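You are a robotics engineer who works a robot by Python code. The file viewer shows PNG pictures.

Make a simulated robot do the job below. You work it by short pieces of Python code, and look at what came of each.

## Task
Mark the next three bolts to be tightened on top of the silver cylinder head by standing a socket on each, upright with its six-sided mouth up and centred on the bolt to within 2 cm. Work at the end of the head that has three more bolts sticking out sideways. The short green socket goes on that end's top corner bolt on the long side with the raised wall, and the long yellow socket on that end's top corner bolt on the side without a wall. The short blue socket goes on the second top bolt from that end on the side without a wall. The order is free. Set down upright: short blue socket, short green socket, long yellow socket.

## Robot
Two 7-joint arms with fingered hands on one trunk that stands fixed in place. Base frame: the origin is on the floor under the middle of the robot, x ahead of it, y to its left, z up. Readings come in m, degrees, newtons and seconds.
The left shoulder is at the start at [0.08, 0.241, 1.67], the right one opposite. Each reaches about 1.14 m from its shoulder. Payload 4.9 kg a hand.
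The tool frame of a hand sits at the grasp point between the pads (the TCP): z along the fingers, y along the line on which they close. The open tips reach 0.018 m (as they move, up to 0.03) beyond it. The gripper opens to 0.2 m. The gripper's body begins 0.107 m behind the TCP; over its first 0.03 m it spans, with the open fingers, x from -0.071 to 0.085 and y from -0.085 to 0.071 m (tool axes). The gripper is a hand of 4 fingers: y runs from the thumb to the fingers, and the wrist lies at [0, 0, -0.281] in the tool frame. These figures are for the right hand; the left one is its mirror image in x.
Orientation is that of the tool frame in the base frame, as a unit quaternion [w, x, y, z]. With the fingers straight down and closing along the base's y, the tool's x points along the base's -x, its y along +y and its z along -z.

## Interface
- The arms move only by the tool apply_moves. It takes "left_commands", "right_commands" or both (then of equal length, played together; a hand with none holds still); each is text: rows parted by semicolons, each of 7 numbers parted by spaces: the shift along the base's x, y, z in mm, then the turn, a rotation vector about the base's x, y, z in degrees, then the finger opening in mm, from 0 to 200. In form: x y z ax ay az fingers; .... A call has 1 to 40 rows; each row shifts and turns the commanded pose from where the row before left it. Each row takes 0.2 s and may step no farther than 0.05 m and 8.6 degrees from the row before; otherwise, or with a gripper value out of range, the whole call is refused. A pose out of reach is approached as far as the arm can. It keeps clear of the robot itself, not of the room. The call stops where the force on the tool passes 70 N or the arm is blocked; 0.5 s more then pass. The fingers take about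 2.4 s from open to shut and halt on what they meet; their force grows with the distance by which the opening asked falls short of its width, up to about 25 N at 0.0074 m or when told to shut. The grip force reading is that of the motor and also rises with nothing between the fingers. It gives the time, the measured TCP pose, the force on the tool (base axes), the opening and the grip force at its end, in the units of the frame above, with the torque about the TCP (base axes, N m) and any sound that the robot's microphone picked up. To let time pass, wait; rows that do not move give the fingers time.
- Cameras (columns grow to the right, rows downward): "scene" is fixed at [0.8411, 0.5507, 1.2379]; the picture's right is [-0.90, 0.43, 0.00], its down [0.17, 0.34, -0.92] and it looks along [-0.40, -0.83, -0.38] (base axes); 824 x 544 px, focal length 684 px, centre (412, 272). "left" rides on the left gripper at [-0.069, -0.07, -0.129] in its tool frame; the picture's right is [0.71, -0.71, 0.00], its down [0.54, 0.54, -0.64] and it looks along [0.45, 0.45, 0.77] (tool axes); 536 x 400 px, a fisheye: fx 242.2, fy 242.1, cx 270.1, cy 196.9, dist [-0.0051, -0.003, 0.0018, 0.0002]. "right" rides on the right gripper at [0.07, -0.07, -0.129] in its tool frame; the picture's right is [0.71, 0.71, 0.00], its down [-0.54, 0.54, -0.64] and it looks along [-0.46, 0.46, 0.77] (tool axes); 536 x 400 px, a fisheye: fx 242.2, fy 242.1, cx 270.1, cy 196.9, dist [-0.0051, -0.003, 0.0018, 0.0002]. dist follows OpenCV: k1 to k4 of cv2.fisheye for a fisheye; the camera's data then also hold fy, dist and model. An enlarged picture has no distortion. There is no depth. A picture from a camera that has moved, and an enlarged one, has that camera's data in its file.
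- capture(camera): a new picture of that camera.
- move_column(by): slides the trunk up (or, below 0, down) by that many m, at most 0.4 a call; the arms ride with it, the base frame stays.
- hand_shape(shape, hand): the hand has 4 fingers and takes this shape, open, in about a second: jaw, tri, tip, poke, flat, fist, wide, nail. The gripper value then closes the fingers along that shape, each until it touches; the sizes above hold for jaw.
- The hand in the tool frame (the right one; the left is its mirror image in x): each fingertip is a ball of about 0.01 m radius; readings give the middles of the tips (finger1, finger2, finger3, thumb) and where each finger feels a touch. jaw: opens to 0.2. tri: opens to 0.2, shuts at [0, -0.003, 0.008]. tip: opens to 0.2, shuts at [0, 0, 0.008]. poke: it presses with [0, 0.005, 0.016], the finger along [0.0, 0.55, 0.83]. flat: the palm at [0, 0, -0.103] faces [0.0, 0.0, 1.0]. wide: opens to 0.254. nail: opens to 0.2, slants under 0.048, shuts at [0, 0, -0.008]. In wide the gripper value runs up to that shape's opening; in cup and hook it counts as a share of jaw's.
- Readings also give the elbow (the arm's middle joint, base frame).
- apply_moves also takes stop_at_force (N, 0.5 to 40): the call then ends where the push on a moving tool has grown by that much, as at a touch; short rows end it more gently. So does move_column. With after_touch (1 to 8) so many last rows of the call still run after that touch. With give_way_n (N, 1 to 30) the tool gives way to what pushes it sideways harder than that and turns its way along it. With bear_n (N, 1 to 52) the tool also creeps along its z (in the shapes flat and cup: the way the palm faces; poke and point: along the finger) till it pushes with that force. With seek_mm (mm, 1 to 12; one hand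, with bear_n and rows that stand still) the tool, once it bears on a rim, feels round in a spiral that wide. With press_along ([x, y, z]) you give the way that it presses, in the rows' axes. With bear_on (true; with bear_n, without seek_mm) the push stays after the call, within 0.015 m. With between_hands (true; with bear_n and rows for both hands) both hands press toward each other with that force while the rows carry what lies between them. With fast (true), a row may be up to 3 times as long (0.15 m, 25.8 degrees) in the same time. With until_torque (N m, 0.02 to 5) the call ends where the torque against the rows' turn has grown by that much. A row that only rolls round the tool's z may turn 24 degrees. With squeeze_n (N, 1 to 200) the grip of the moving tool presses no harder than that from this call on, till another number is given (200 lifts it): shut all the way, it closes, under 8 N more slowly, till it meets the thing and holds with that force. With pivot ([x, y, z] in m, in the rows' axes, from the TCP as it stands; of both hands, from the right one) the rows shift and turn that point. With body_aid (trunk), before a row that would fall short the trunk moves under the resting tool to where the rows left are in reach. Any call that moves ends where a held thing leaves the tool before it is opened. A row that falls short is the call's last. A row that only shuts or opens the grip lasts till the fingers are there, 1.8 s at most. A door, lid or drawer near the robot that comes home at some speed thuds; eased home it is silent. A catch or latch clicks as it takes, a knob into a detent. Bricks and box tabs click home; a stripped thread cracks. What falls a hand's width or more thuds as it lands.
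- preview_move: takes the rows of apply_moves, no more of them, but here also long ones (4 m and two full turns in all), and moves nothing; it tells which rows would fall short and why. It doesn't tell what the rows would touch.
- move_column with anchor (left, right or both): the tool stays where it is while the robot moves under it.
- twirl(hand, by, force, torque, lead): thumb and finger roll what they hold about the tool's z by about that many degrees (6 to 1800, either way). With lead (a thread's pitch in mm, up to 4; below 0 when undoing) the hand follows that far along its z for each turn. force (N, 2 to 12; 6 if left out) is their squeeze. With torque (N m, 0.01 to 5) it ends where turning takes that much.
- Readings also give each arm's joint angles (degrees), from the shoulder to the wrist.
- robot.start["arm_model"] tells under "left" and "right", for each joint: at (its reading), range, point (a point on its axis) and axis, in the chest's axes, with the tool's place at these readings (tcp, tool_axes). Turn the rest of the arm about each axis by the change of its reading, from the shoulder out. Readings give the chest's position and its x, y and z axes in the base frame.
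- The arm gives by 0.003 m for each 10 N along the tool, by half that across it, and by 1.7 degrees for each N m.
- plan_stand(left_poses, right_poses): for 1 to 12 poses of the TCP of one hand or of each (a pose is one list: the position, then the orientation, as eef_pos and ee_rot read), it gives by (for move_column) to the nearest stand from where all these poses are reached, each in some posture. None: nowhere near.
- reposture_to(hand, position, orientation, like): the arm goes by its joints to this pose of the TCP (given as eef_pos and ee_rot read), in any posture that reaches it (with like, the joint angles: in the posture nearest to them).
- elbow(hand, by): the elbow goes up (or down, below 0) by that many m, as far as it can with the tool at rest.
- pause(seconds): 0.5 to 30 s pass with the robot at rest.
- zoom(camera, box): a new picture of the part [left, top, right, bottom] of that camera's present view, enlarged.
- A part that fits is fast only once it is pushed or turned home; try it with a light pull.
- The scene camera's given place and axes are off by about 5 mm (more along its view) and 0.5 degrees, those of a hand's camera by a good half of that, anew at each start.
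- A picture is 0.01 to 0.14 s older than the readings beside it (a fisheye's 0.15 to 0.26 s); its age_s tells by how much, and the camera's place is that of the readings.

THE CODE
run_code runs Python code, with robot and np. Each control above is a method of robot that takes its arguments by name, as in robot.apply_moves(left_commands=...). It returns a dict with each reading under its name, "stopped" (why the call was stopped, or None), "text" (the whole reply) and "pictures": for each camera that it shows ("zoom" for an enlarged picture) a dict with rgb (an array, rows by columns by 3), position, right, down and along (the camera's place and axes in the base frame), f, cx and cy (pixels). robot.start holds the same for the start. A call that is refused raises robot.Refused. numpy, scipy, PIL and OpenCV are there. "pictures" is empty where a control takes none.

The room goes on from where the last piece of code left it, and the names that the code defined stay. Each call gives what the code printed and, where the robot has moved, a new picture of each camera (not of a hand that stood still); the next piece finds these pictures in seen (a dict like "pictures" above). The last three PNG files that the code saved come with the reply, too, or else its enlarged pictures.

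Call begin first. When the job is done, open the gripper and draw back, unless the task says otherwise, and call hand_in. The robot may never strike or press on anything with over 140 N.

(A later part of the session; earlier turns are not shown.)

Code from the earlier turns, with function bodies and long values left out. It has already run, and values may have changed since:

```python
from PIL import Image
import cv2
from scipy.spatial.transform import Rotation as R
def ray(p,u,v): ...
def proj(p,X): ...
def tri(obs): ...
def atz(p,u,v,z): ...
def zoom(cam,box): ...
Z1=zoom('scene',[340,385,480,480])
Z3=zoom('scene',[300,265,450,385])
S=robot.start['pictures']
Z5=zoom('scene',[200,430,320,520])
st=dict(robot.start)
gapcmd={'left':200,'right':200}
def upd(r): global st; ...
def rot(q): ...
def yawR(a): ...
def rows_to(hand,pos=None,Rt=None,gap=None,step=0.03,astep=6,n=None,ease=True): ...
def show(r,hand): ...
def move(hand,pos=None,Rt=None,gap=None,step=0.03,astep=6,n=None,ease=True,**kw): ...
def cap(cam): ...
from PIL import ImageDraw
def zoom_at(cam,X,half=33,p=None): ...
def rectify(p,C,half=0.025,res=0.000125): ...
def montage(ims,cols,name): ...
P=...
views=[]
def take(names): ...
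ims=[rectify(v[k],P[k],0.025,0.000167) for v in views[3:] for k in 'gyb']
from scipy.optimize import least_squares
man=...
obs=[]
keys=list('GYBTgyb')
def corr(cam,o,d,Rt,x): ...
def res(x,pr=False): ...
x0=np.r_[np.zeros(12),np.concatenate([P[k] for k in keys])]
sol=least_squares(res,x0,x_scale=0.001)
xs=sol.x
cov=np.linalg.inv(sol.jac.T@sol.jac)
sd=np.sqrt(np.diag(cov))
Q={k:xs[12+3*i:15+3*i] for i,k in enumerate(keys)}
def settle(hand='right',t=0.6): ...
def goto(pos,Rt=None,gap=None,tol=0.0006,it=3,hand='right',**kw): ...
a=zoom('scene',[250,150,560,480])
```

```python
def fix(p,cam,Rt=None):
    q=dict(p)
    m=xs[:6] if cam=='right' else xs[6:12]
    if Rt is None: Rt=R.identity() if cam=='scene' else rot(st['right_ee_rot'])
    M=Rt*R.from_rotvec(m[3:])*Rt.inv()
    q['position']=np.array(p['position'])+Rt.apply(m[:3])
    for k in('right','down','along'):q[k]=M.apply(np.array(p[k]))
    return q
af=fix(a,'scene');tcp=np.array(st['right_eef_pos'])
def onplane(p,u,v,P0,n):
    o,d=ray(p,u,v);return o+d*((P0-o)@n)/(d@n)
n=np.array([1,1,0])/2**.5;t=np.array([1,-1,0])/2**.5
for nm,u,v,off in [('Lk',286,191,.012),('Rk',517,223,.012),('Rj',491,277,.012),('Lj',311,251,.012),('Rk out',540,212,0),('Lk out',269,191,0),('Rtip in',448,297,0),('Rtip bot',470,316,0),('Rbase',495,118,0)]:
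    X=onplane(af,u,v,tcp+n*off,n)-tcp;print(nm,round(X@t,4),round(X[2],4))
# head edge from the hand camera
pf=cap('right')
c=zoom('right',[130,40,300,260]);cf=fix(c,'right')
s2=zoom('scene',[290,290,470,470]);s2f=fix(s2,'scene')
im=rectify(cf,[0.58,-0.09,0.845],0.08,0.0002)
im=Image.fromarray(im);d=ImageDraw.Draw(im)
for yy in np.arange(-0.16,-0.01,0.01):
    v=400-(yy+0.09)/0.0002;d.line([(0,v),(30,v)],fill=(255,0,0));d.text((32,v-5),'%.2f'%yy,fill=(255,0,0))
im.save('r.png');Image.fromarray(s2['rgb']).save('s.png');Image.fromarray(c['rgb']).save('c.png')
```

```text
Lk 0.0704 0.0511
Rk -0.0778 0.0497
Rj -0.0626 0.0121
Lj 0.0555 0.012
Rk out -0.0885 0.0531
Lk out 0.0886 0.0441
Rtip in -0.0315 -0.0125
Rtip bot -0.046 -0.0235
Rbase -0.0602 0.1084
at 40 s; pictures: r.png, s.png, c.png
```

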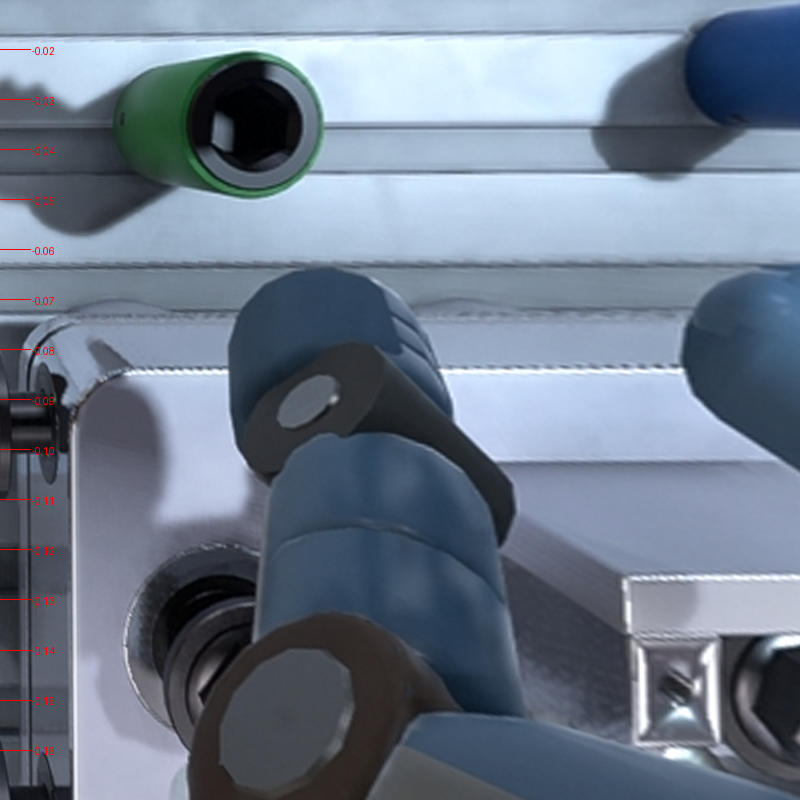

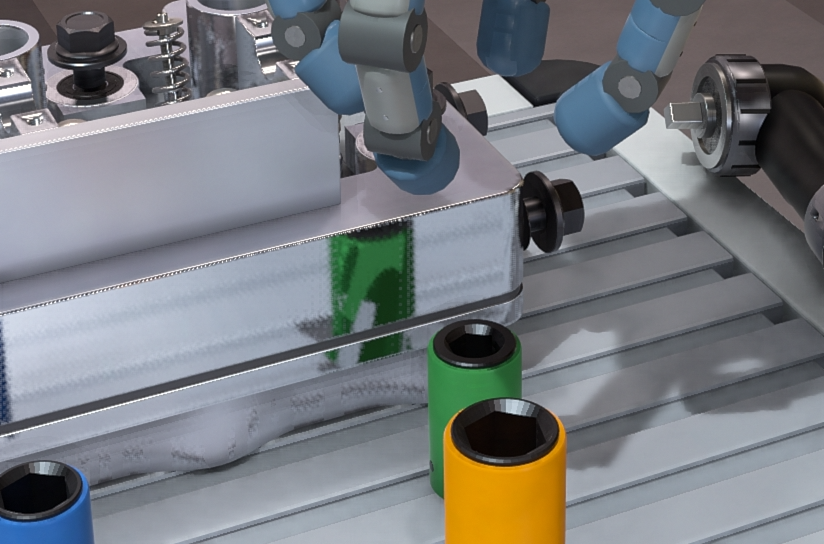

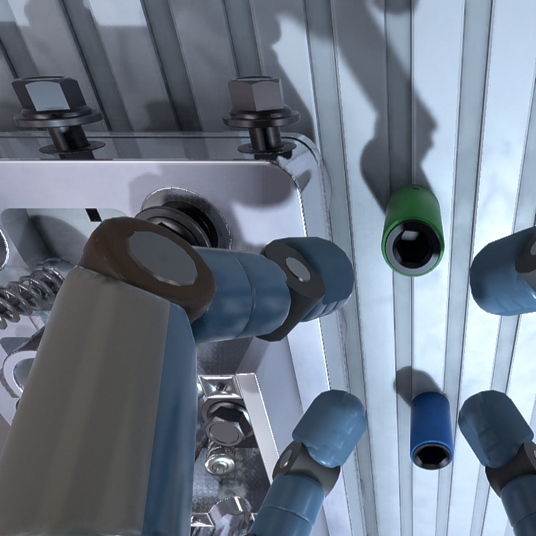

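```python
move('right',[0.60,-0.035,1.04],yawR(-90),gap=64)
ims=[]
for sh in ('tri','tip'):
    r=upd(robot.hand_shape(shape=sh,hand='right'));print(sh,'open',r['right_fingertips'])
    move('right',gap=50,n=1);settle(t=1.0);print(sh,50,st['right_fingertips'],st['right_finger_gap'])
    ims.append(zoom('scene',[200,0,560,240])['rgb']);ims.append(cap('right')['rgb'])
montage(ims,2,'m.png')
```

```text
right pos [ 0.5991 -0.0357  1.0403] rv [  0.13   0.   -90.  ] F [-0.8, -0.5, -0.2] gap 0.0621 grip 0.0 stopped None
tri open [[0.1077, -0.0003, 0.009], [-0.0002, 0.1077, 0.0087], [-0.1078, -0.0002, 0.0092], [-0.0008, -0.1096, 0.0081]]
right pos [ 0.5992 -0.0358  1.0398] rv [  0.     0.   -89.84] F [0.1, -0.7, 0.5] gap 0.0507 grip 0.0 stopped None
tri 50 [[0.0351, 0.0001, 0.0078], [0.0002, 0.0351, 0.0072], [-0.0354, 0.0002, 0.0075], [-0.0004, -0.035, 0.008]] 0.0507
tip open [[0.1415, 0.0, -0.0095], [-0.0003, 0.1084, 0.0093], [-0.1419, 0.0, -0.0099], [0.0, -0.1081, 0.0082]]
right pos [ 0.5992 -0.0358  1.0398] rv [  0.     0.   -89.84] F [0.1, -0.1, 0.5] gap 0.0501 grip 0.0 stopped None
tip 50 [[0.1437, -0.0002, -0.0111], [-0.0002, 0.0341, 0.0079], [-0.1431, 0.0, -0.0105], [-0.0001, -0.0342, 0.008]] 0.0501
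at 53 s; pictures: scene, right, m.png
```

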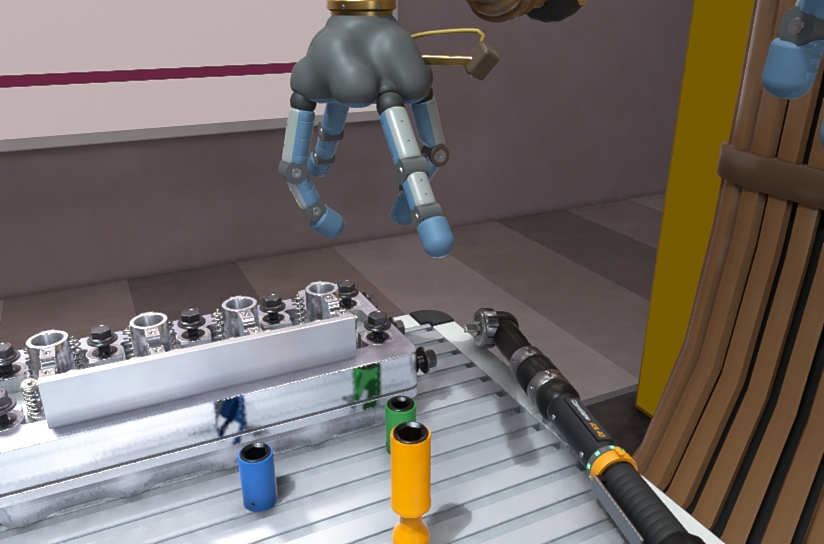

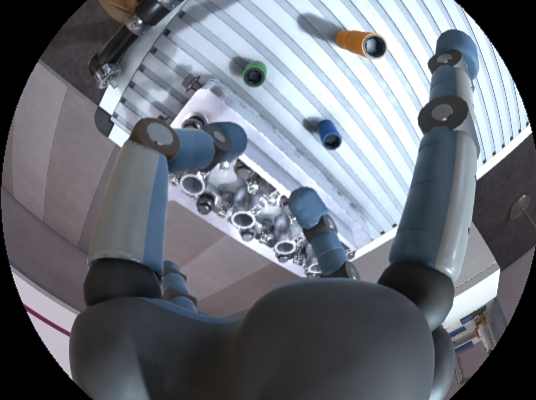

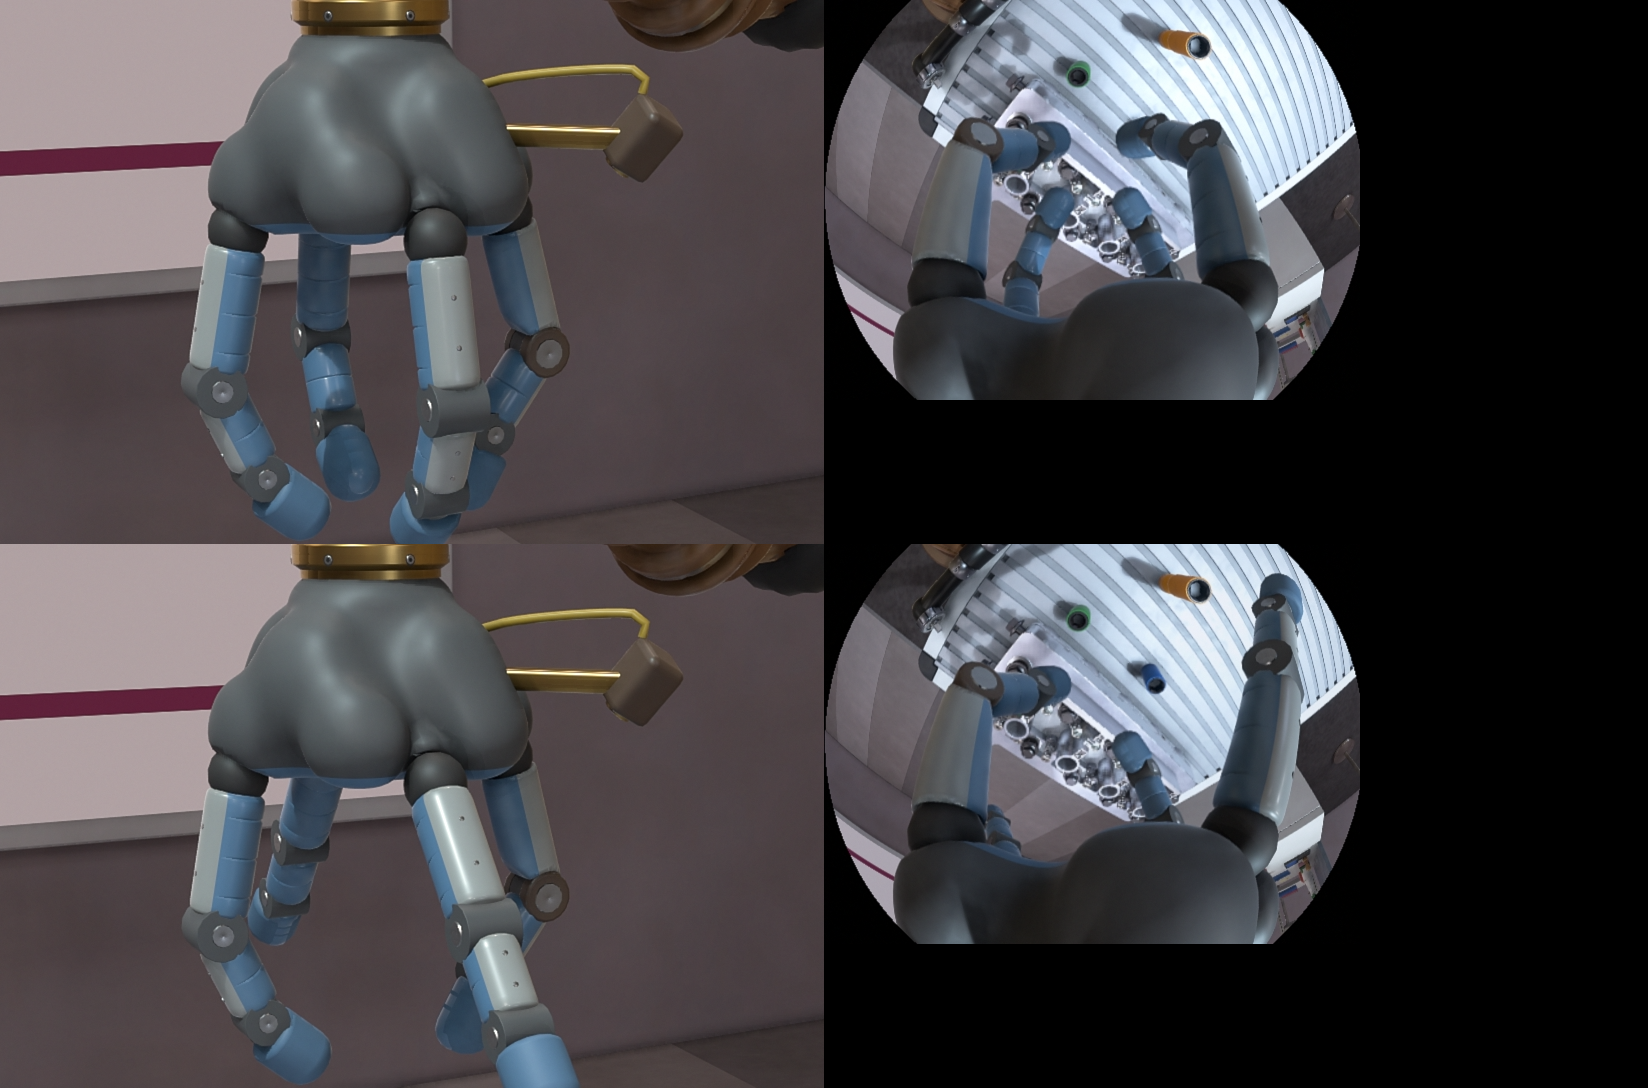

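```python
r=upd(robot.hand_shape(shape='jaw',hand='right'))
move('right',gap=50,n=1);settle(t=1.0)
tcp=np.array(st['right_eef_pos']);print(tcp,st['right_fingertips'])
f1=fix(zoom('scene',[250,70,490,260]),'scene')
def rect_plane(p,C,ex,ey,hx,hy,res):
    nx=int(2*hx/res);ny=int(2*hy/res)
    A,B=np.meshgrid((np.arange(nx)-nx/2+.5)*res,-(np.arange(ny)-ny/2+.5)*res)
    d=np.array(C)+A[...,None]*np.array(ex)+B[...,None]*np.array(ey)-p['position']
    a=d@p['along'];u=p['cx']+p['f']*(d@p['right'])/a;v=p['cy']+p['f']*(d@p['down'])/a
    return cv2.remap(p['rgb'],u.astype(np.float32),v.astype(np.float32),cv2.INTER_CUBIC)
def grid(im,res,stepm=0.01,col=(255,0,0)):
    im=Image.fromarray(im.copy());d=ImageDraw.Draw(im,'RGBA');W,H=im.size
    k=stepm/res
    for i in range(-50,51):
        a=200 if i==0 else 70
        d.line([(W/2+i*k,0),(W/2+i*k,H)],fill=col+(a,));d.line([(0,H/2+i*k),(W,H/2+i*k)],fill=col+(a,))
    return np.array(im)
Image.fromarray(grid(rect_plane(f1,tcp+[0,0,0.05],[-1,0,0],[0,0,1],0.11,0.09,0.00025),0.00025)).save('a.png')
# wall foot corner and wall top corner, head edge
print('wall top corner',tri([(s2f,337,89),(cf,254,374)]))
X=np.array([0.58,-0.09,0.845])+np.array([(625-400)*0.0002,-(577-400)*0.0002,0]);u,v=proj(cf,X);print(u,v)
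print('wall top corner',tri([(s2f,337,89),(cf,u,v)]))
for z in (0.835,0.84,0.845,0.85):
    print(z,'edge scene',np.round(atz(s2f,400,218,z),4),np.round(atz(s2f,100,287,z),4),'hand',np.round(atz(cf,*proj(cf,[0.6,-0.0838,0.845]),z),4),'| wall foot',np.round(atz(s2f,340,204,z),4),np.round(atz(cf,*proj(cf,[0.62,-0.1022,0.845]),z),4))
```

```text
right pos [ 0.5992 -0.0358  1.0398] rv [  0.     0.   -89.84] F [-0.2, 0.1, -0.1] gap 0.0498 grip 0.1 stopped None
[ 0.5992 -0.0358  1.0398] [[0.0336, -0.0011, 0.008], [0.0005, 0.0351, 0.0083], [-0.0347, 0.0, 0.0084], [0.0003, -0.0339, 0.0076]]
wall top corner (array([ 0.5900517 , -0.10460718,  0.89033063]), [0.0009, 0.0009])
254.71022703932468 373.0729022555993
wall top corner (array([ 0.58991791, -0.10446409,  0.89016277]), [0.0006, 0.0006])
0.835 edge scene [ 0.5705 -0.0934  0.835 ] [ 0.6867 -0.0973  0.835 ] hand [ 0.6064 -0.0863  0.835 ] | wall foot [ 0.5871 -0.1136  0.835 ] [ 0.6274 -0.1056  0.835 ]
0.84 edge scene [ 0.5737 -0.0854  0.84  ] [ 0.6885 -0.0893  0.84  ] hand [ 0.6032 -0.0851  0.84  ] | wall foot [ 0.5901 -0.1055  0.84  ] [ 0.6237 -0.1039  0.84  ]
0.845 edge scene [ 0.5769 -0.0775  0.845 ] [ 0.6902 -0.0814  0.845 ] hand [ 0.6    -0.0838  0.845 ] | wall foot [ 0.5931 -0.0973  0.845 ] [ 0.62   -0.1022  0.845 ]
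0.85 edge scene [ 0.5801 -0.0696  0.85  ] [ 0.692  -0.0734  0.85  ] hand [ 0.5968 -0.0826  0.85  ] | wall foot [ 0.5961 -0.0892  0.85  ] [ 0.6163 -0.1005  0.85  ]
at 58 s; pictures: scene, a.png
```

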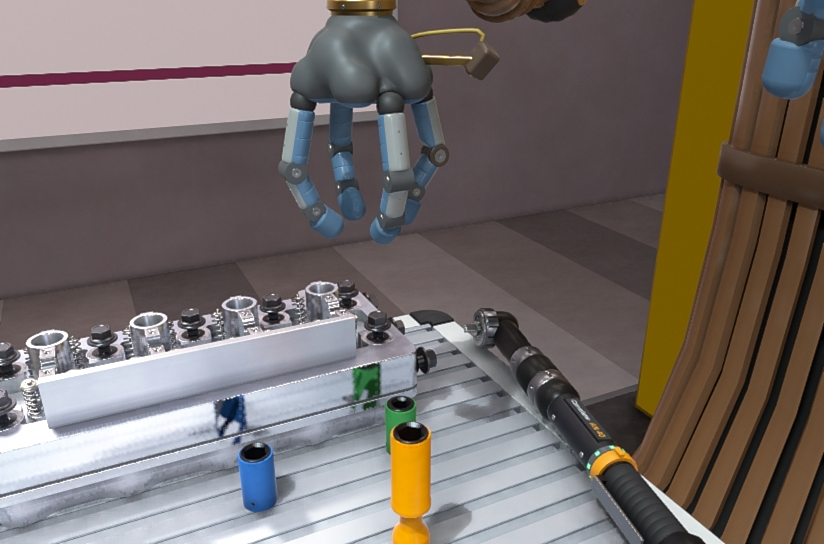

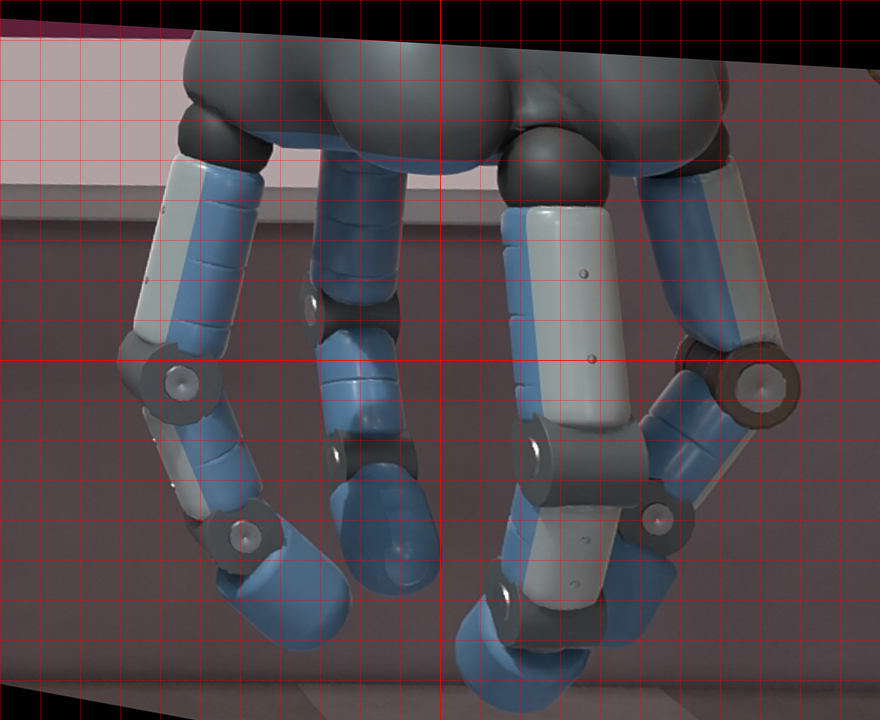

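```python
move('right',[0.732,-0.0177,1.02],yawR(-45),gap=52)
move('right',[0.732,-0.0177,0.87],yawR(-45),step=0.02)
for i in range(3):
    settle(t=0.7);show(st,'right');print(st['chest position'])
def circ(p,C,r0,dark_inside=True,res=0.0001,span=0.0015,name=None,init=(0,0)):
    # fit circle of about radius r0 in the plane z=C[2]
    im=rectify(p,C,0.025,res);g=im.astype(np.float32).max(2);g=cv2.GaussianBlur(g,(0,0),1.2)
    n=im.shape[0];c=np.array([n/2-.5+init[0]/res,n/2-.5-init[1]/res]);r=r0/res
    for sp in (span*2,span,span/2):
        A=np.linspace(0,2*np.pi,120,endpoint=False);rs=np.arange(r-sp/res,r+sp/res,0.5)
        U=c[0]+np.outer(np.cos(A),rs);V=c[1]+np.outer(np.sin(A),rs)
        pr=cv2.remap(g,U.astype(np.float32),V.astype(np.float32),cv2.INTER_LINEAR)
        gr=np.gradient(pr,axis=1)*(1 if dark_inside else -1);j=gr.argmax(1)
        pts=np.c_[U[np.arange(120),j],V[np.arange(120),j]]
        s=least_squares(lambda x:np.hypot(*(pts-x[:2]).T)-x[2],[*c,r],loss='cauchy',f_scale=1.5);c=s.x[:2];r=s.x[2]
    im=im.copy();cv2.circle(im,(int(round(c[0])),int(round(c[1]))),int(round(r)),(255,0,0),1)
    return np.array([C[0]+(c[0]-n/2+.5)*res,C[1]-(c[1]-n/2+.5)*res,C[2]]),r*res,im
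b1=fix(zoom_at('right',Q['b'],half=40),'right')
X,r_,im=circ(b1,Q['b'],0.015);print(X,r_)
sb=fix(zoom('scene',[170,330,350,520]),'scene')
montage([im,sb['rgb']],2,'m.png')
```

```text
right pos [ 0.7325 -0.0166  1.0192] rv [  0.    -0.12 -45.18] F [0.0, 0.7, 0.4] gap 0.0515 grip 0.2 stopped None
right pos [ 0.7331 -0.0169  0.8686] rv [ -0.12   0.24 -45.28] F [-0.1, 0.0, -0.3] gap 0.0515 grip 0.0 stopped None
right pos [ 0.7331 -0.0169  0.8687] rv [ -0.12   0.24 -45.28] F [0.1, -0.1, 0.6] gap 0.0515 grip 0.0 stopped None
[0.0061, 0.0045, 1.6702]
right pos [ 0.733  -0.0169  0.8686] rv [ -0.12   0.24 -45.28] F [0.2, -0.4, -0.1] gap 0.0515 grip 0.0 stopped None
[0.0062, 0.0046, 1.6702]
right pos [ 0.733  -0.0168  0.8686] rv [ -0.12   0.24 -45.28] F [-0.2, -0.4, 0.3] gap 0.0515 grip 0.2 stopped None
[0.0062, 0.0046, 1.6702]
[ 0.73067264 -0.01748874  0.81644317] 0.013688498925929748
at 65 s; pictures: scene, right, m.png
```

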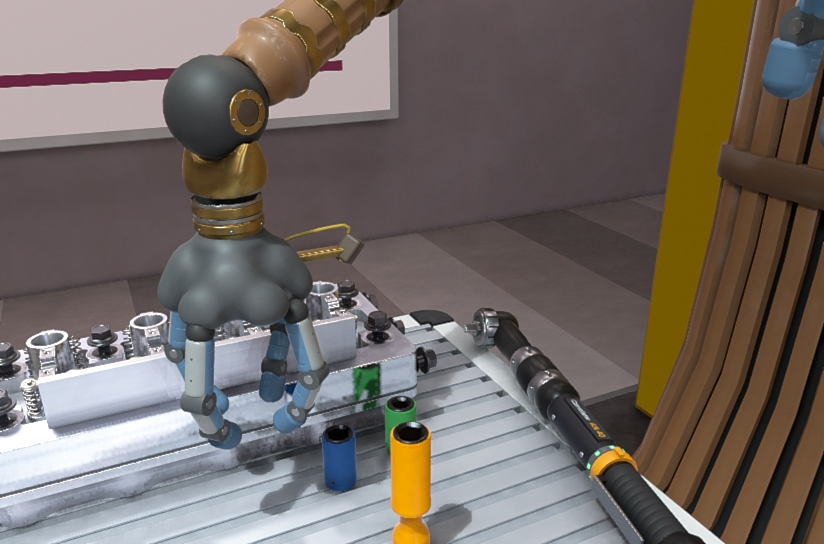

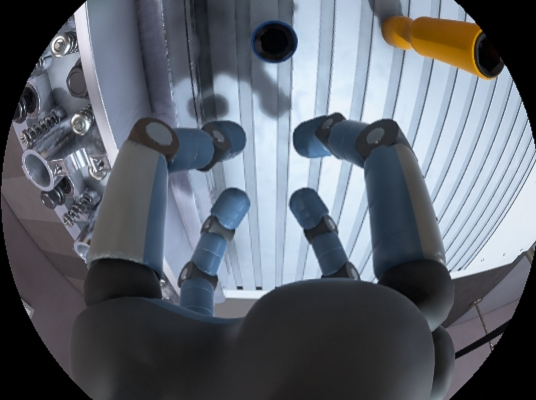

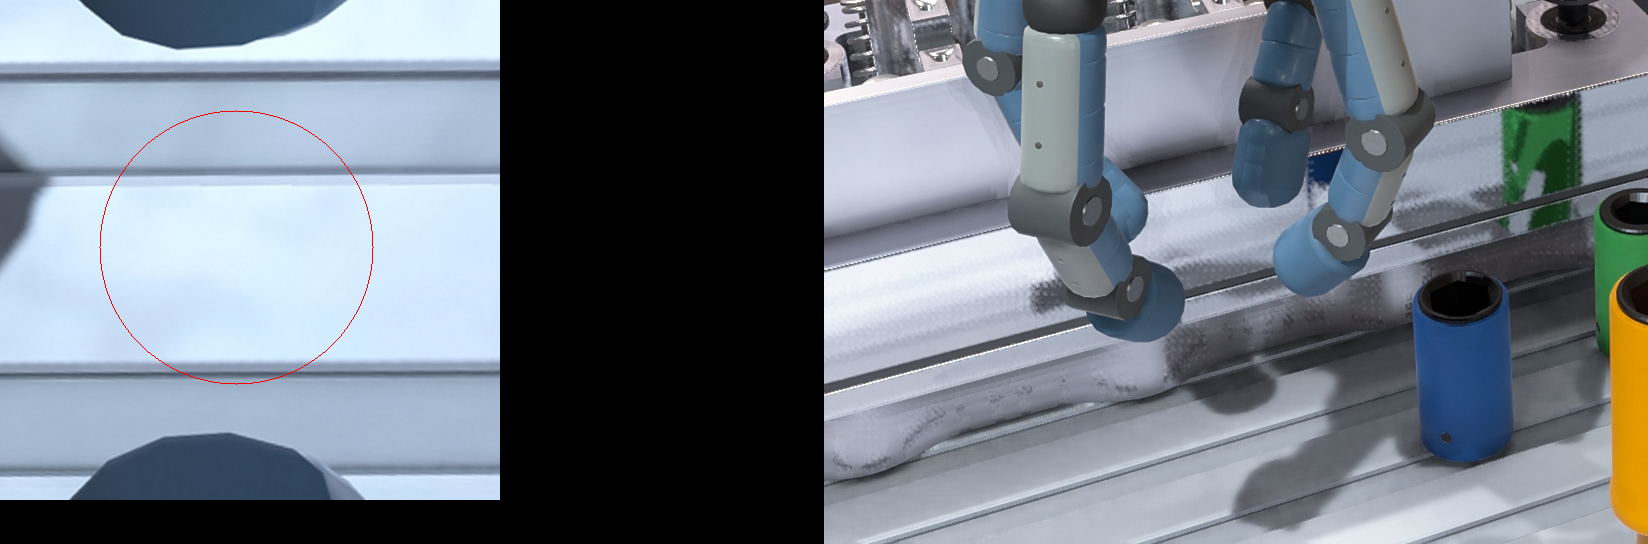

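```python
r=settle(t=2.0)
pf=cap('right');pff=fix(pf,'right')
X0=atz(pff,274,41,0.8164);print(X0)
b1=fix(zoom_at('right',X0,half=36),'right')
X,r_,im=circ(b1,X0,0.015);print(X,r_)
sb=fix(zoom('scene',[300,390,460,500]),'scene')
sc=cap('scene')
d=np.abs(sc['rgb'].astype(int)-S['scene']['rgb'].astype(int)).max(2)
print(proj(sb,X),proj(sb,Q['g']),proj(sb,Q['y']))
montage([im,sb['rgb'],np.dstack([np.clip(d*2,0,255).astype(np.uint8)]*3)],2,'m.png')
```

```text
[ 0.64759107 -0.01342473  0.8164    ]
[ 0.64836766 -0.01212478  0.8164    ] 0.015722273309936332
[202.08448328 206.32313281] [510.7332829   68.17121175] [566.63128169 207.56665825]
at 67 s; pictures: scene, m.png
```

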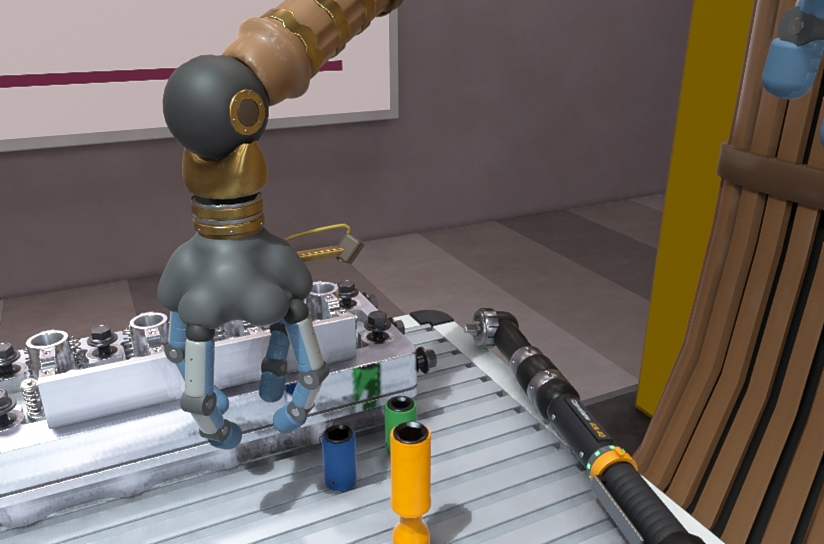

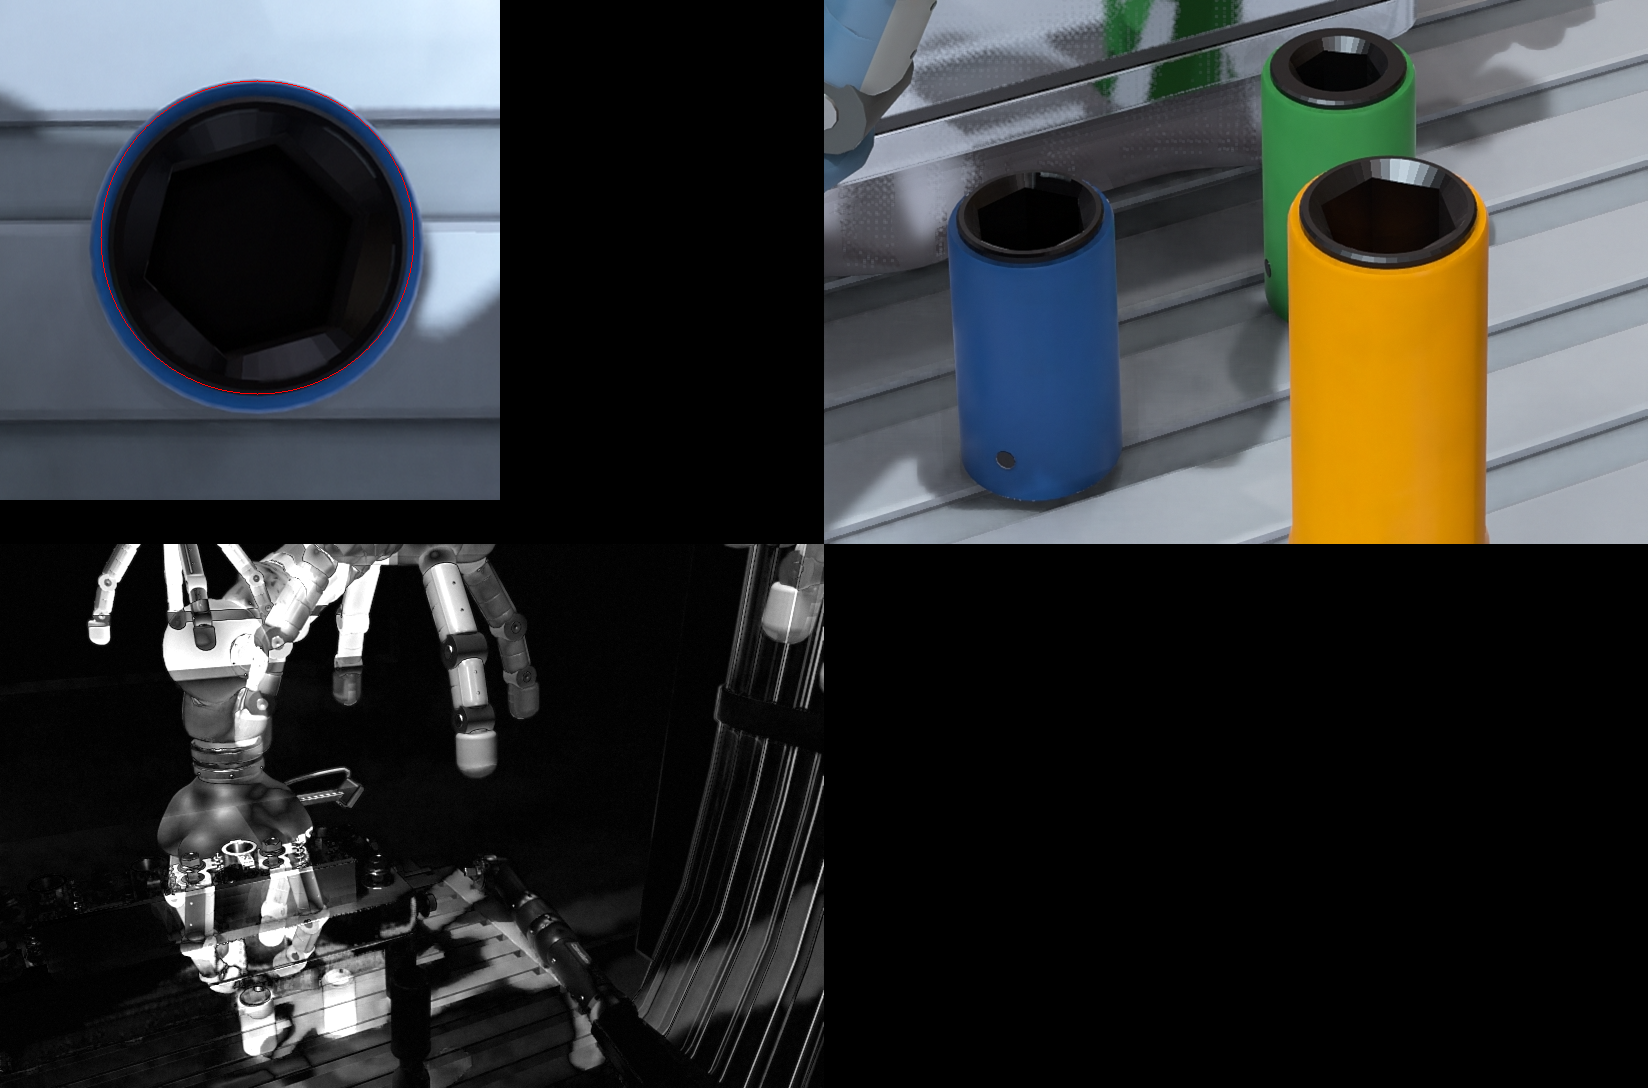

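```python
Q['b']=np.array([0.6482,-0.0130,0.8164])
def sock(p,C,half=0.025,res=0.0001):
    # centre of the black top ring, bounded by the coloured sleeve
    im=rectify(p,C,half,res);f=cv2.GaussianBlur(im.astype(np.float32),(0,0),1.2)
    ch=f.max(2)-f.min(2);g=ch/(f.max(2)+15)
    n=im.shape[0];c=np.array([n/2-.5,n/2-.5]);r=0.0148/res
    for sp in (0.005,0.0025,0.0012):
        A=np.linspace(0,2*np.pi,120,endpoint=False);rs=np.arange(r-sp/res,r+sp/res,0.5)
        U=c[0]+np.outer(np.cos(A),rs);V=c[1]+np.outer(np.sin(A),rs)
        pr=cv2.remap(g,U.astype(np.float32),V.astype(np.float32),cv2.INTER_LINEAR)
        gr=np.gradient(pr,axis=1);j=gr.argmax(1);w=gr.max(1);ok=w>0.3*np.percentile(w,70)
        pts=np.c_[U[np.arange(120),j],V[np.arange(120),j]][ok]
        s=least_squares(lambda x:np.hypot(*(pts-x[:2]).T)-x[2],[*c,r],loss='cauchy',f_scale=2);c=s.x[:2];r=s.x[2]
    im=im.copy();cv2.circle(im,(int(round(c[0])),int(round(c[1]))),int(round(r)),(255,0,0),1)
    return np.array([C[0]+(c[0]-n/2+.5)*res,C[1]-(c[1]-n/2+.5)*res,C[2]]),r*res,im
print(sock(b1,Q['b'])[:2])
move('right',[0.648,-0.013,0.875],yawR(-45),step=0.015);settle()
move('right',[0.648,-0.013,0.85],yawR(-45),step=0.01);settle()
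b2=fix(zoom_at('right',Q['b'],half=45),'right')
X,r_,im=sock(b2,Q['b']);print(X,r_)
print(tri([(b1,*proj(b1,sock(b1,Q['b'])[0])),(b2,*proj(b2,X))]))
sb=fix(zoom('scene',[260,350,460,510]),'scene')
montage([im,sb['rgb']],2,'m.png')
```

```text
(array([ 0.64836388, -0.01294155,  0.8164    ]), np.float64(0.014846731079616853))
right pos [ 0.6458 -0.0144  0.8778] rv [ -0.12  -0.12 -44.82] F [0.0, 0.1, -0.3] gap 0.0515 grip 0.0 stopped None
right pos [ 0.6493 -0.0116  0.8499] rv [ -0.12   0.   -44.82] F [0.4, -0.6, 0.1] gap 0.0515 grip 0.0 stopped None
[ 0.64381355 -0.01210505  0.8164    ] 0.014796601577238874
(array([ 0.64891569, -0.01254911,  0.80743392]), [0.0003, 0.0003])
at 71 s; pictures: scene, right, m.png
```

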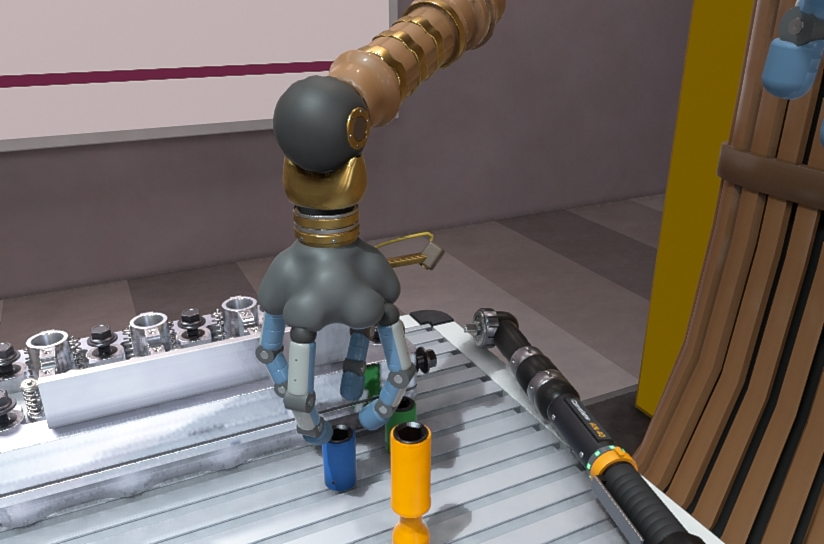

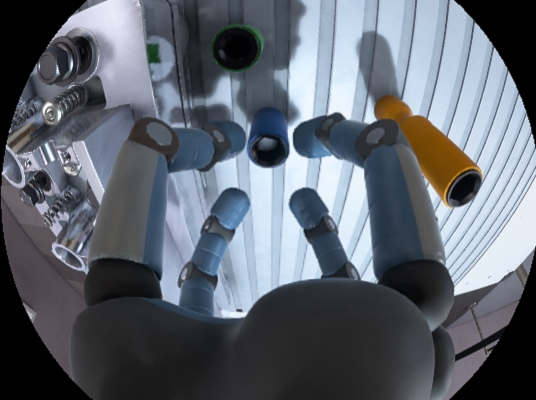

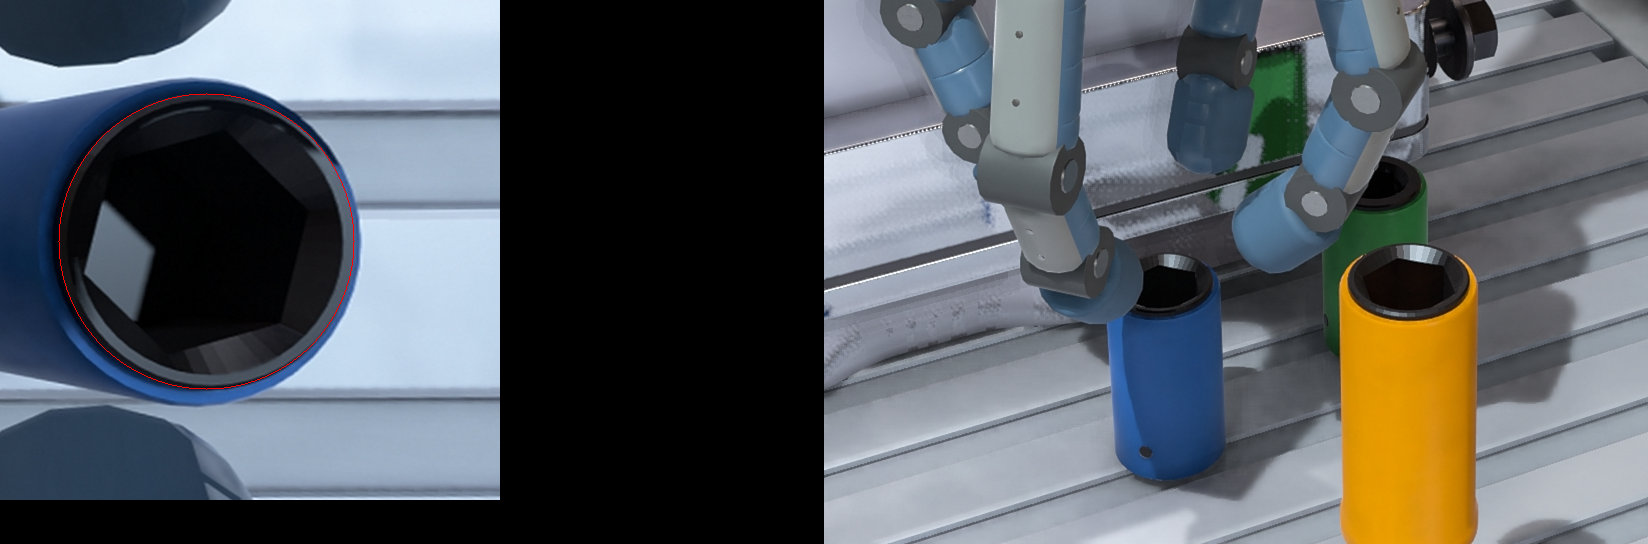

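```python
cmd={'right':[np.array(st['right_eef_pos']),rot(st['right_ee_rot'])],'left':[np.array(st['left_eef_pos']),rot(st['left_ee_rot'])]}
log=[]
def mv(pos=None,Rt=None,gap=None,step=0.02,astep=6,n=None,ease=True,hand='right',quiet=False,tail=0,**kw):
    p0,R0=cmd[hand]
    d=np.zeros(3) if pos is None else np.array(pos,float)-p0
    w=np.zeros(3) if Rt is None else (Rt*R0.inv()).as_rotvec(degrees=True)
    if gap is None: gap=gapcmd[hand]
    if n is None: n=int(max(1,np.ceil(np.linalg.norm(d)/step-1e-6),np.ceil(np.linalg.norm(w)/astep-1e-6)))
    wts=[1.0]*n
    if ease and n>=3: wts=[0.33,0.67]+[1.0]*(n-2)+[0.67,0.33]
    wts=list(np.array(wts)/sum(wts))+[0]*tail
    rows=';'.join(' '.join('%.3f'%x for x in [*(d*1000*k),*(w*k),gap]) for k in wts)
    r=upd(robot.apply_moves(**{hand+'_commands':rows},**kw));gapcmd[hand]=gap
    if r['stopped']:
        cmd[hand]=[np.array(r[hand+'_eef_pos']),R0 if Rt is None else rot(r[hand+'_ee_rot'])]
    else:
        cmd[hand]=[p0+d,R0 if Rt is None else Rt]
    e=np.array(r[hand+'_eef_pos'])-cmd[hand][0];ea=(rot(r[hand+'_ee_rot'])*cmd[hand][1].inv()).as_rotvec(degrees=True)
    if hand=='right':log.append(np.r_[e*1000,ea])
    if not quiet: print('cmd',np.round(cmd[hand][0],4),'err mm',np.round(e*1000,1),'deg',np.round(ea,2),'F',r.get(hand+'_mean force',r[hand+'_ft_force']),'gap',r[hand+'_finger_gap'],'grip',r[hand+'_grip_force'],'stop',r['stopped'])
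    extra=[l for l in r['text'].split('\n') if any(w_ in l.lower() for w_ in('sound','thud','click','touch','short','left the'))]
    if extra:print('   ',extra)
    return r
base=cmd['right'][0].copy();tests=[]
for i in range(8):
    mv(base+[0,0,0.010*((i+1)%2)],n=1,tail=2)
    z=zoom_at('right',Q['b'],half=45);tests.append((z,cmd['right'][0].copy(),np.array(st['right_eef_pos']),rot(st['right_ee_rot'])))
    X=sock(fix(z,'right'),[0.6485,-0.0125,0.809])[0]
    print('    socket by reading',np.round(X,4))
print(np.mean(log,0),np.std(log,0))
```

```text
cmd [ 0.6494 -0.0115  0.86  ] err mm [ 0.1 -1.6 -1.6] deg [0. 0. 0.] F [0.17, -0.47, 0.3] gap 0.0515 grip 0.0 stop None
    socket by reading [ 0.6482 -0.0119  0.809 ]
cmd [ 0.6494 -0.0115  0.85  ] err mm [-0.1 -2.  -1.1] deg [0. 0. 0.] F [0.39, 0.14, -0.17] gap 0.0515 grip 0.0 stop None
    socket by reading [ 0.6492 -0.0122  0.809 ]
cmd [ 0.6494 -0.0115  0.86  ] err mm [-0.7 -0.5 -0.5] deg [0. 0. 0.] F [0.09, -0.21, 0.21] gap 0.0515 grip 0.1 stop None
    socket by reading [ 0.6494 -0.0111  0.809 ]
cmd [ 0.6494 -0.0115  0.85  ] err mm [ 0.9 -1.6 -1. ] deg [0. 0. 0.] F [0.25, 0.1, -0.38] gap 0.0515 grip 0.1 stop None
    socket by reading [ 0.6475 -0.0118  0.809 ]
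cmd [ 0.6494 -0.0115  0.86  ] err mm [-0.7  0.9 -1.6] deg [0. 0. 0.] F [-0.01, -0.1, 0.36] gap 0.0515 grip 0.0 stop None
    socket by reading [ 0.6497 -0.0116  0.809 ]
cmd [ 0.6494 -0.0115  0.85  ] err mm [ 0.4 -1.  -1. ] deg [0. 0. 0.] F [0.17, 0.32, -0.59] gap 0.0515 grip 0.2 stop None
    socket by reading [ 0.6484 -0.0117  0.809 ]
cmd [ 0.6494 -0.0115  0.86  ] err mm [-0.6 -2.3 -1.5] deg [0. 0. 0.] F [0.1, -0.38, 0.3] gap 0.0515 grip 0.1 stop None
    socket by reading [ 0.6504 -0.0119  0.809 ]
cmd [ 0.6494 -0.0115  0.85  ] err mm [-0.7 -1.5  0. ] deg [0. 0. 0.] F [-0.1, 0.48, 0.25] gap 0.0515 grip 0.0 stop None
    socket by reading [ 0.646  -0.0118  0.809 ]
[-0.175  -1.2    -1.0375  0.      0.      0.    ] [0.56734029 0.9486833  0.52663436 0.         0.         0.        ]
at 78 s; pictures: scene, 124_zoom.png, 127_zoom.png, 130_zoom.png
```

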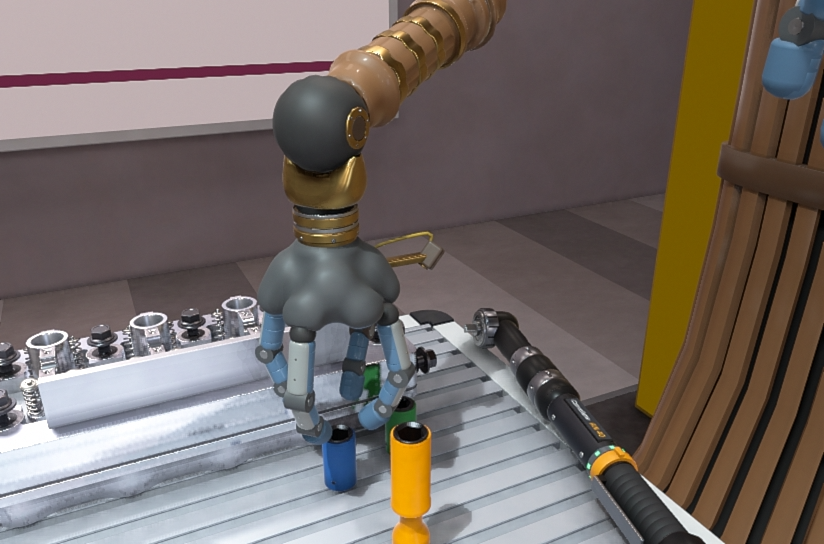

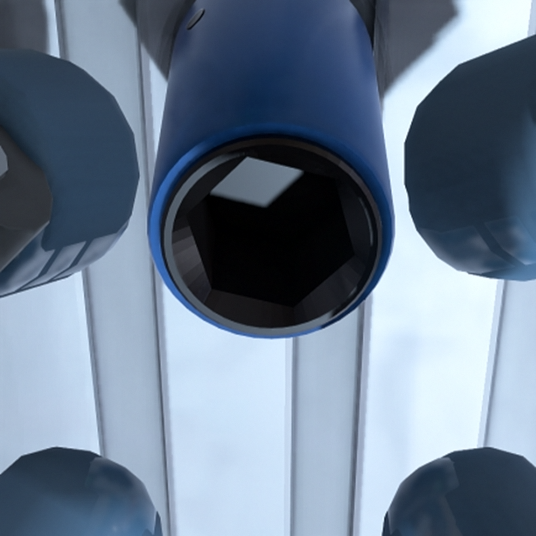

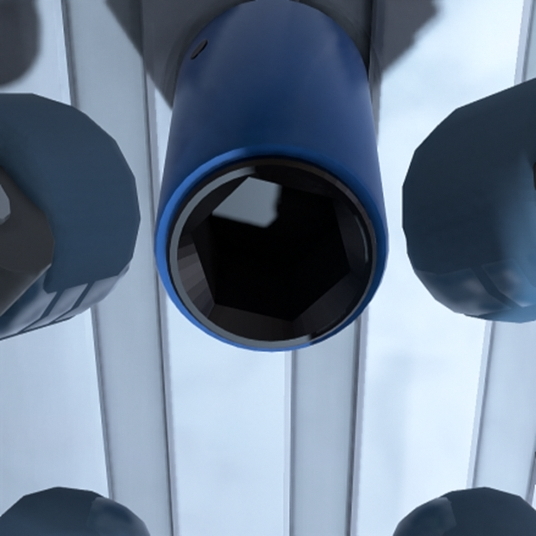

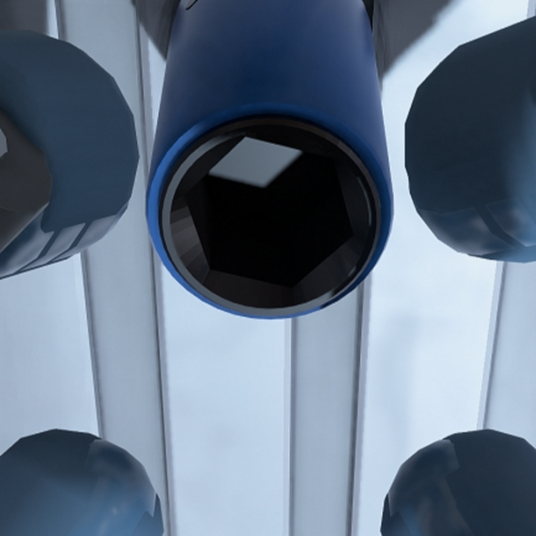

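```python
for z,c,m,Rm in tests:
    print(np.round(Rm.inv().apply(z['position']-m),4),np.round(Rm.inv().apply(z['position']-c),4),end=' ')
    q=dict(z);q['position']=c+np.array([-0.0002,-0.0012,-0.001])+Rm.apply([0.0697,-0.0697,-0.1296])
    print(np.round(sock(fix(q,'right'),[0.6485,-0.0125,0.809])[0],4))
for v in views: print(np.round(rot(v['rot']).inv().apply(v['full']['position']-v['pos']),4),np.round(rot(v['rot']).inv().apply(v['full']['along']),4))
```

```text
[ 0.0707 -0.07   -0.1295] [ 0.0695 -0.071  -0.1279] [ 0.6491 -0.012   0.809 ]
[ 0.0695 -0.0683 -0.1296] [ 0.0682 -0.0698 -0.1285] [ 0.6481 -0.0122  0.809 ]
[ 0.0698 -0.0688 -0.1286] [ 0.07   -0.0697 -0.1281] [ 0.6497 -0.0126  0.809 ]
[ 0.0713 -0.0698 -0.13  ] [ 0.0695 -0.0703 -0.129 ] [ 0.6473 -0.0124  0.809 ]
[ 0.0676 -0.0704 -0.1289] [ 0.0687 -0.0703 -0.1273] [ 0.6499 -0.0117  0.809 ]
[ 0.0698 -0.0696 -0.1291] [ 0.0688 -0.07   -0.1281] [ 0.6481 -0.0121  0.809 ]
[ 0.0696 -0.0673 -0.1297] [ 0.0684 -0.0694 -0.1282] [ 0.6493 -0.0125  0.809 ]
[ 0.0707 -0.069  -0.1269] [ 0.0701 -0.0705 -0.1269] [ 0.6477 -0.0127  0.809 ]
[ 0.0703 -0.0698 -0.128 ] [-0.4548  0.4538  0.7663]
[ 0.0686 -0.0691 -0.1281] [-0.4557  0.4531  0.7662]
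[ 0.0691 -0.0695 -0.1269] [-0.4547  0.4533  0.7666]
[ 0.0698 -0.0703 -0.1306] [-0.4537  0.455   0.7662]
[ 0.0699 -0.0694 -0.127 ] [-0.4537  0.4558  0.7658]
[ 0.0701 -0.0696 -0.128 ] [-0.4544  0.4564  0.7651]
at 78 s; pictures: none, as the robot has not moved
```

```python
cmd['right'][0]=cmd['right'][0]+np.array([-0.0002,-0.0012,-0.001])
log.clear()
mv([0.6487,-0.0124,0.835],yawR(-45),step=0.01)
mv([0.6487,-0.0124,0.803],step=0.005,stop_at_force=4,tail=2)
print(st['text'])
b3=fix(zoom('right',[195,100,345,250]),'right')
sb=fix(zoom('scene',[260,370,460,510]),'scene')
```

```text
cmd [ 0.6487 -0.0124  0.835 ] err mm [-0.1  0.7 -0.2] deg [ 0.04  0.11 -0.18] F [-0.6, -0.1, 0.0] gap 0.0515 grip 0.0 stop None
cmd [ 0.6487 -0.0124  0.803 ] err mm [ 0.1  1.4 -0.3] deg [ 0.04  0.11 -0.18] F [-0.02, -0.05, 0.06] gap 0.0515 grip 0.1 stop None
clock: 81.6
left_eef_pos: [0.5011, 0.4208, 1.2003]
left_ee_rot: [-0.001, 0.0, 1.0, 0.0]
left_ft_force: [0.0, -0.3, 0.3]
left_mean force: [0.01, -0.24, -0.1]
left_moment: [0.02, -0.02, 0.01]
left_finger_gap: 0.2
left_grip_force: 0.0
left_shape: jaw
left_fingertips: [[-0.1103, 0.0008, 0.0078], [-0.0001, 0.1098, 0.0076], [0.1105, -0.0004, 0.0083], [0.0002, -0.1096, 0.0078]]
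left_joint angles: [87.4, 61.4, -99.5, 122.5, 60.8, -97.6, 125.5]
left_elbow: [0.1386, 0.6315, 1.4481]
right_eef_pos: [0.6488, -0.011, 0.8027]
right_ee_rot: [-0.001, 0.384, 0.923, 0.0]
right_ft_force: [0.0, 0.1, -0.3]
right_mean force: [-0.02, -0.05, 0.06]
right_moment: [0.01, -0.03, 0.0]
right_finger_gap: 0.0515
right_grip_force: 0.1
right_shape: jaw
right_fingertips: [[0.0346, -0.0002, 0.0079], [-0.0004, 0.0355, 0.0074], [-0.0365, -0.0001, 0.0077], [0.0004, -0.0347, 0.0083]]
right_joint angles: [-4.6, 32.3, -45.1, 36.7, 25.3, -62.9, -12.0]
right_elbow: [0.3396, -0.1933, 1.308]
right joints allow a turn about the tool's z of: [190.0, -170.0]
trunk travel left (down, up): [-0.687, 0.153]
chest position: [0.0074, 0.0051, 1.6682]
chest axes: [[1.0, 0.0, -0.0037], [0.0, 1.0, -0.0022], [0.0037, 0.0022, 1.0]]
at 82 s; pictures: scene, right, 134_zoom.png, 135_zoom.png
```

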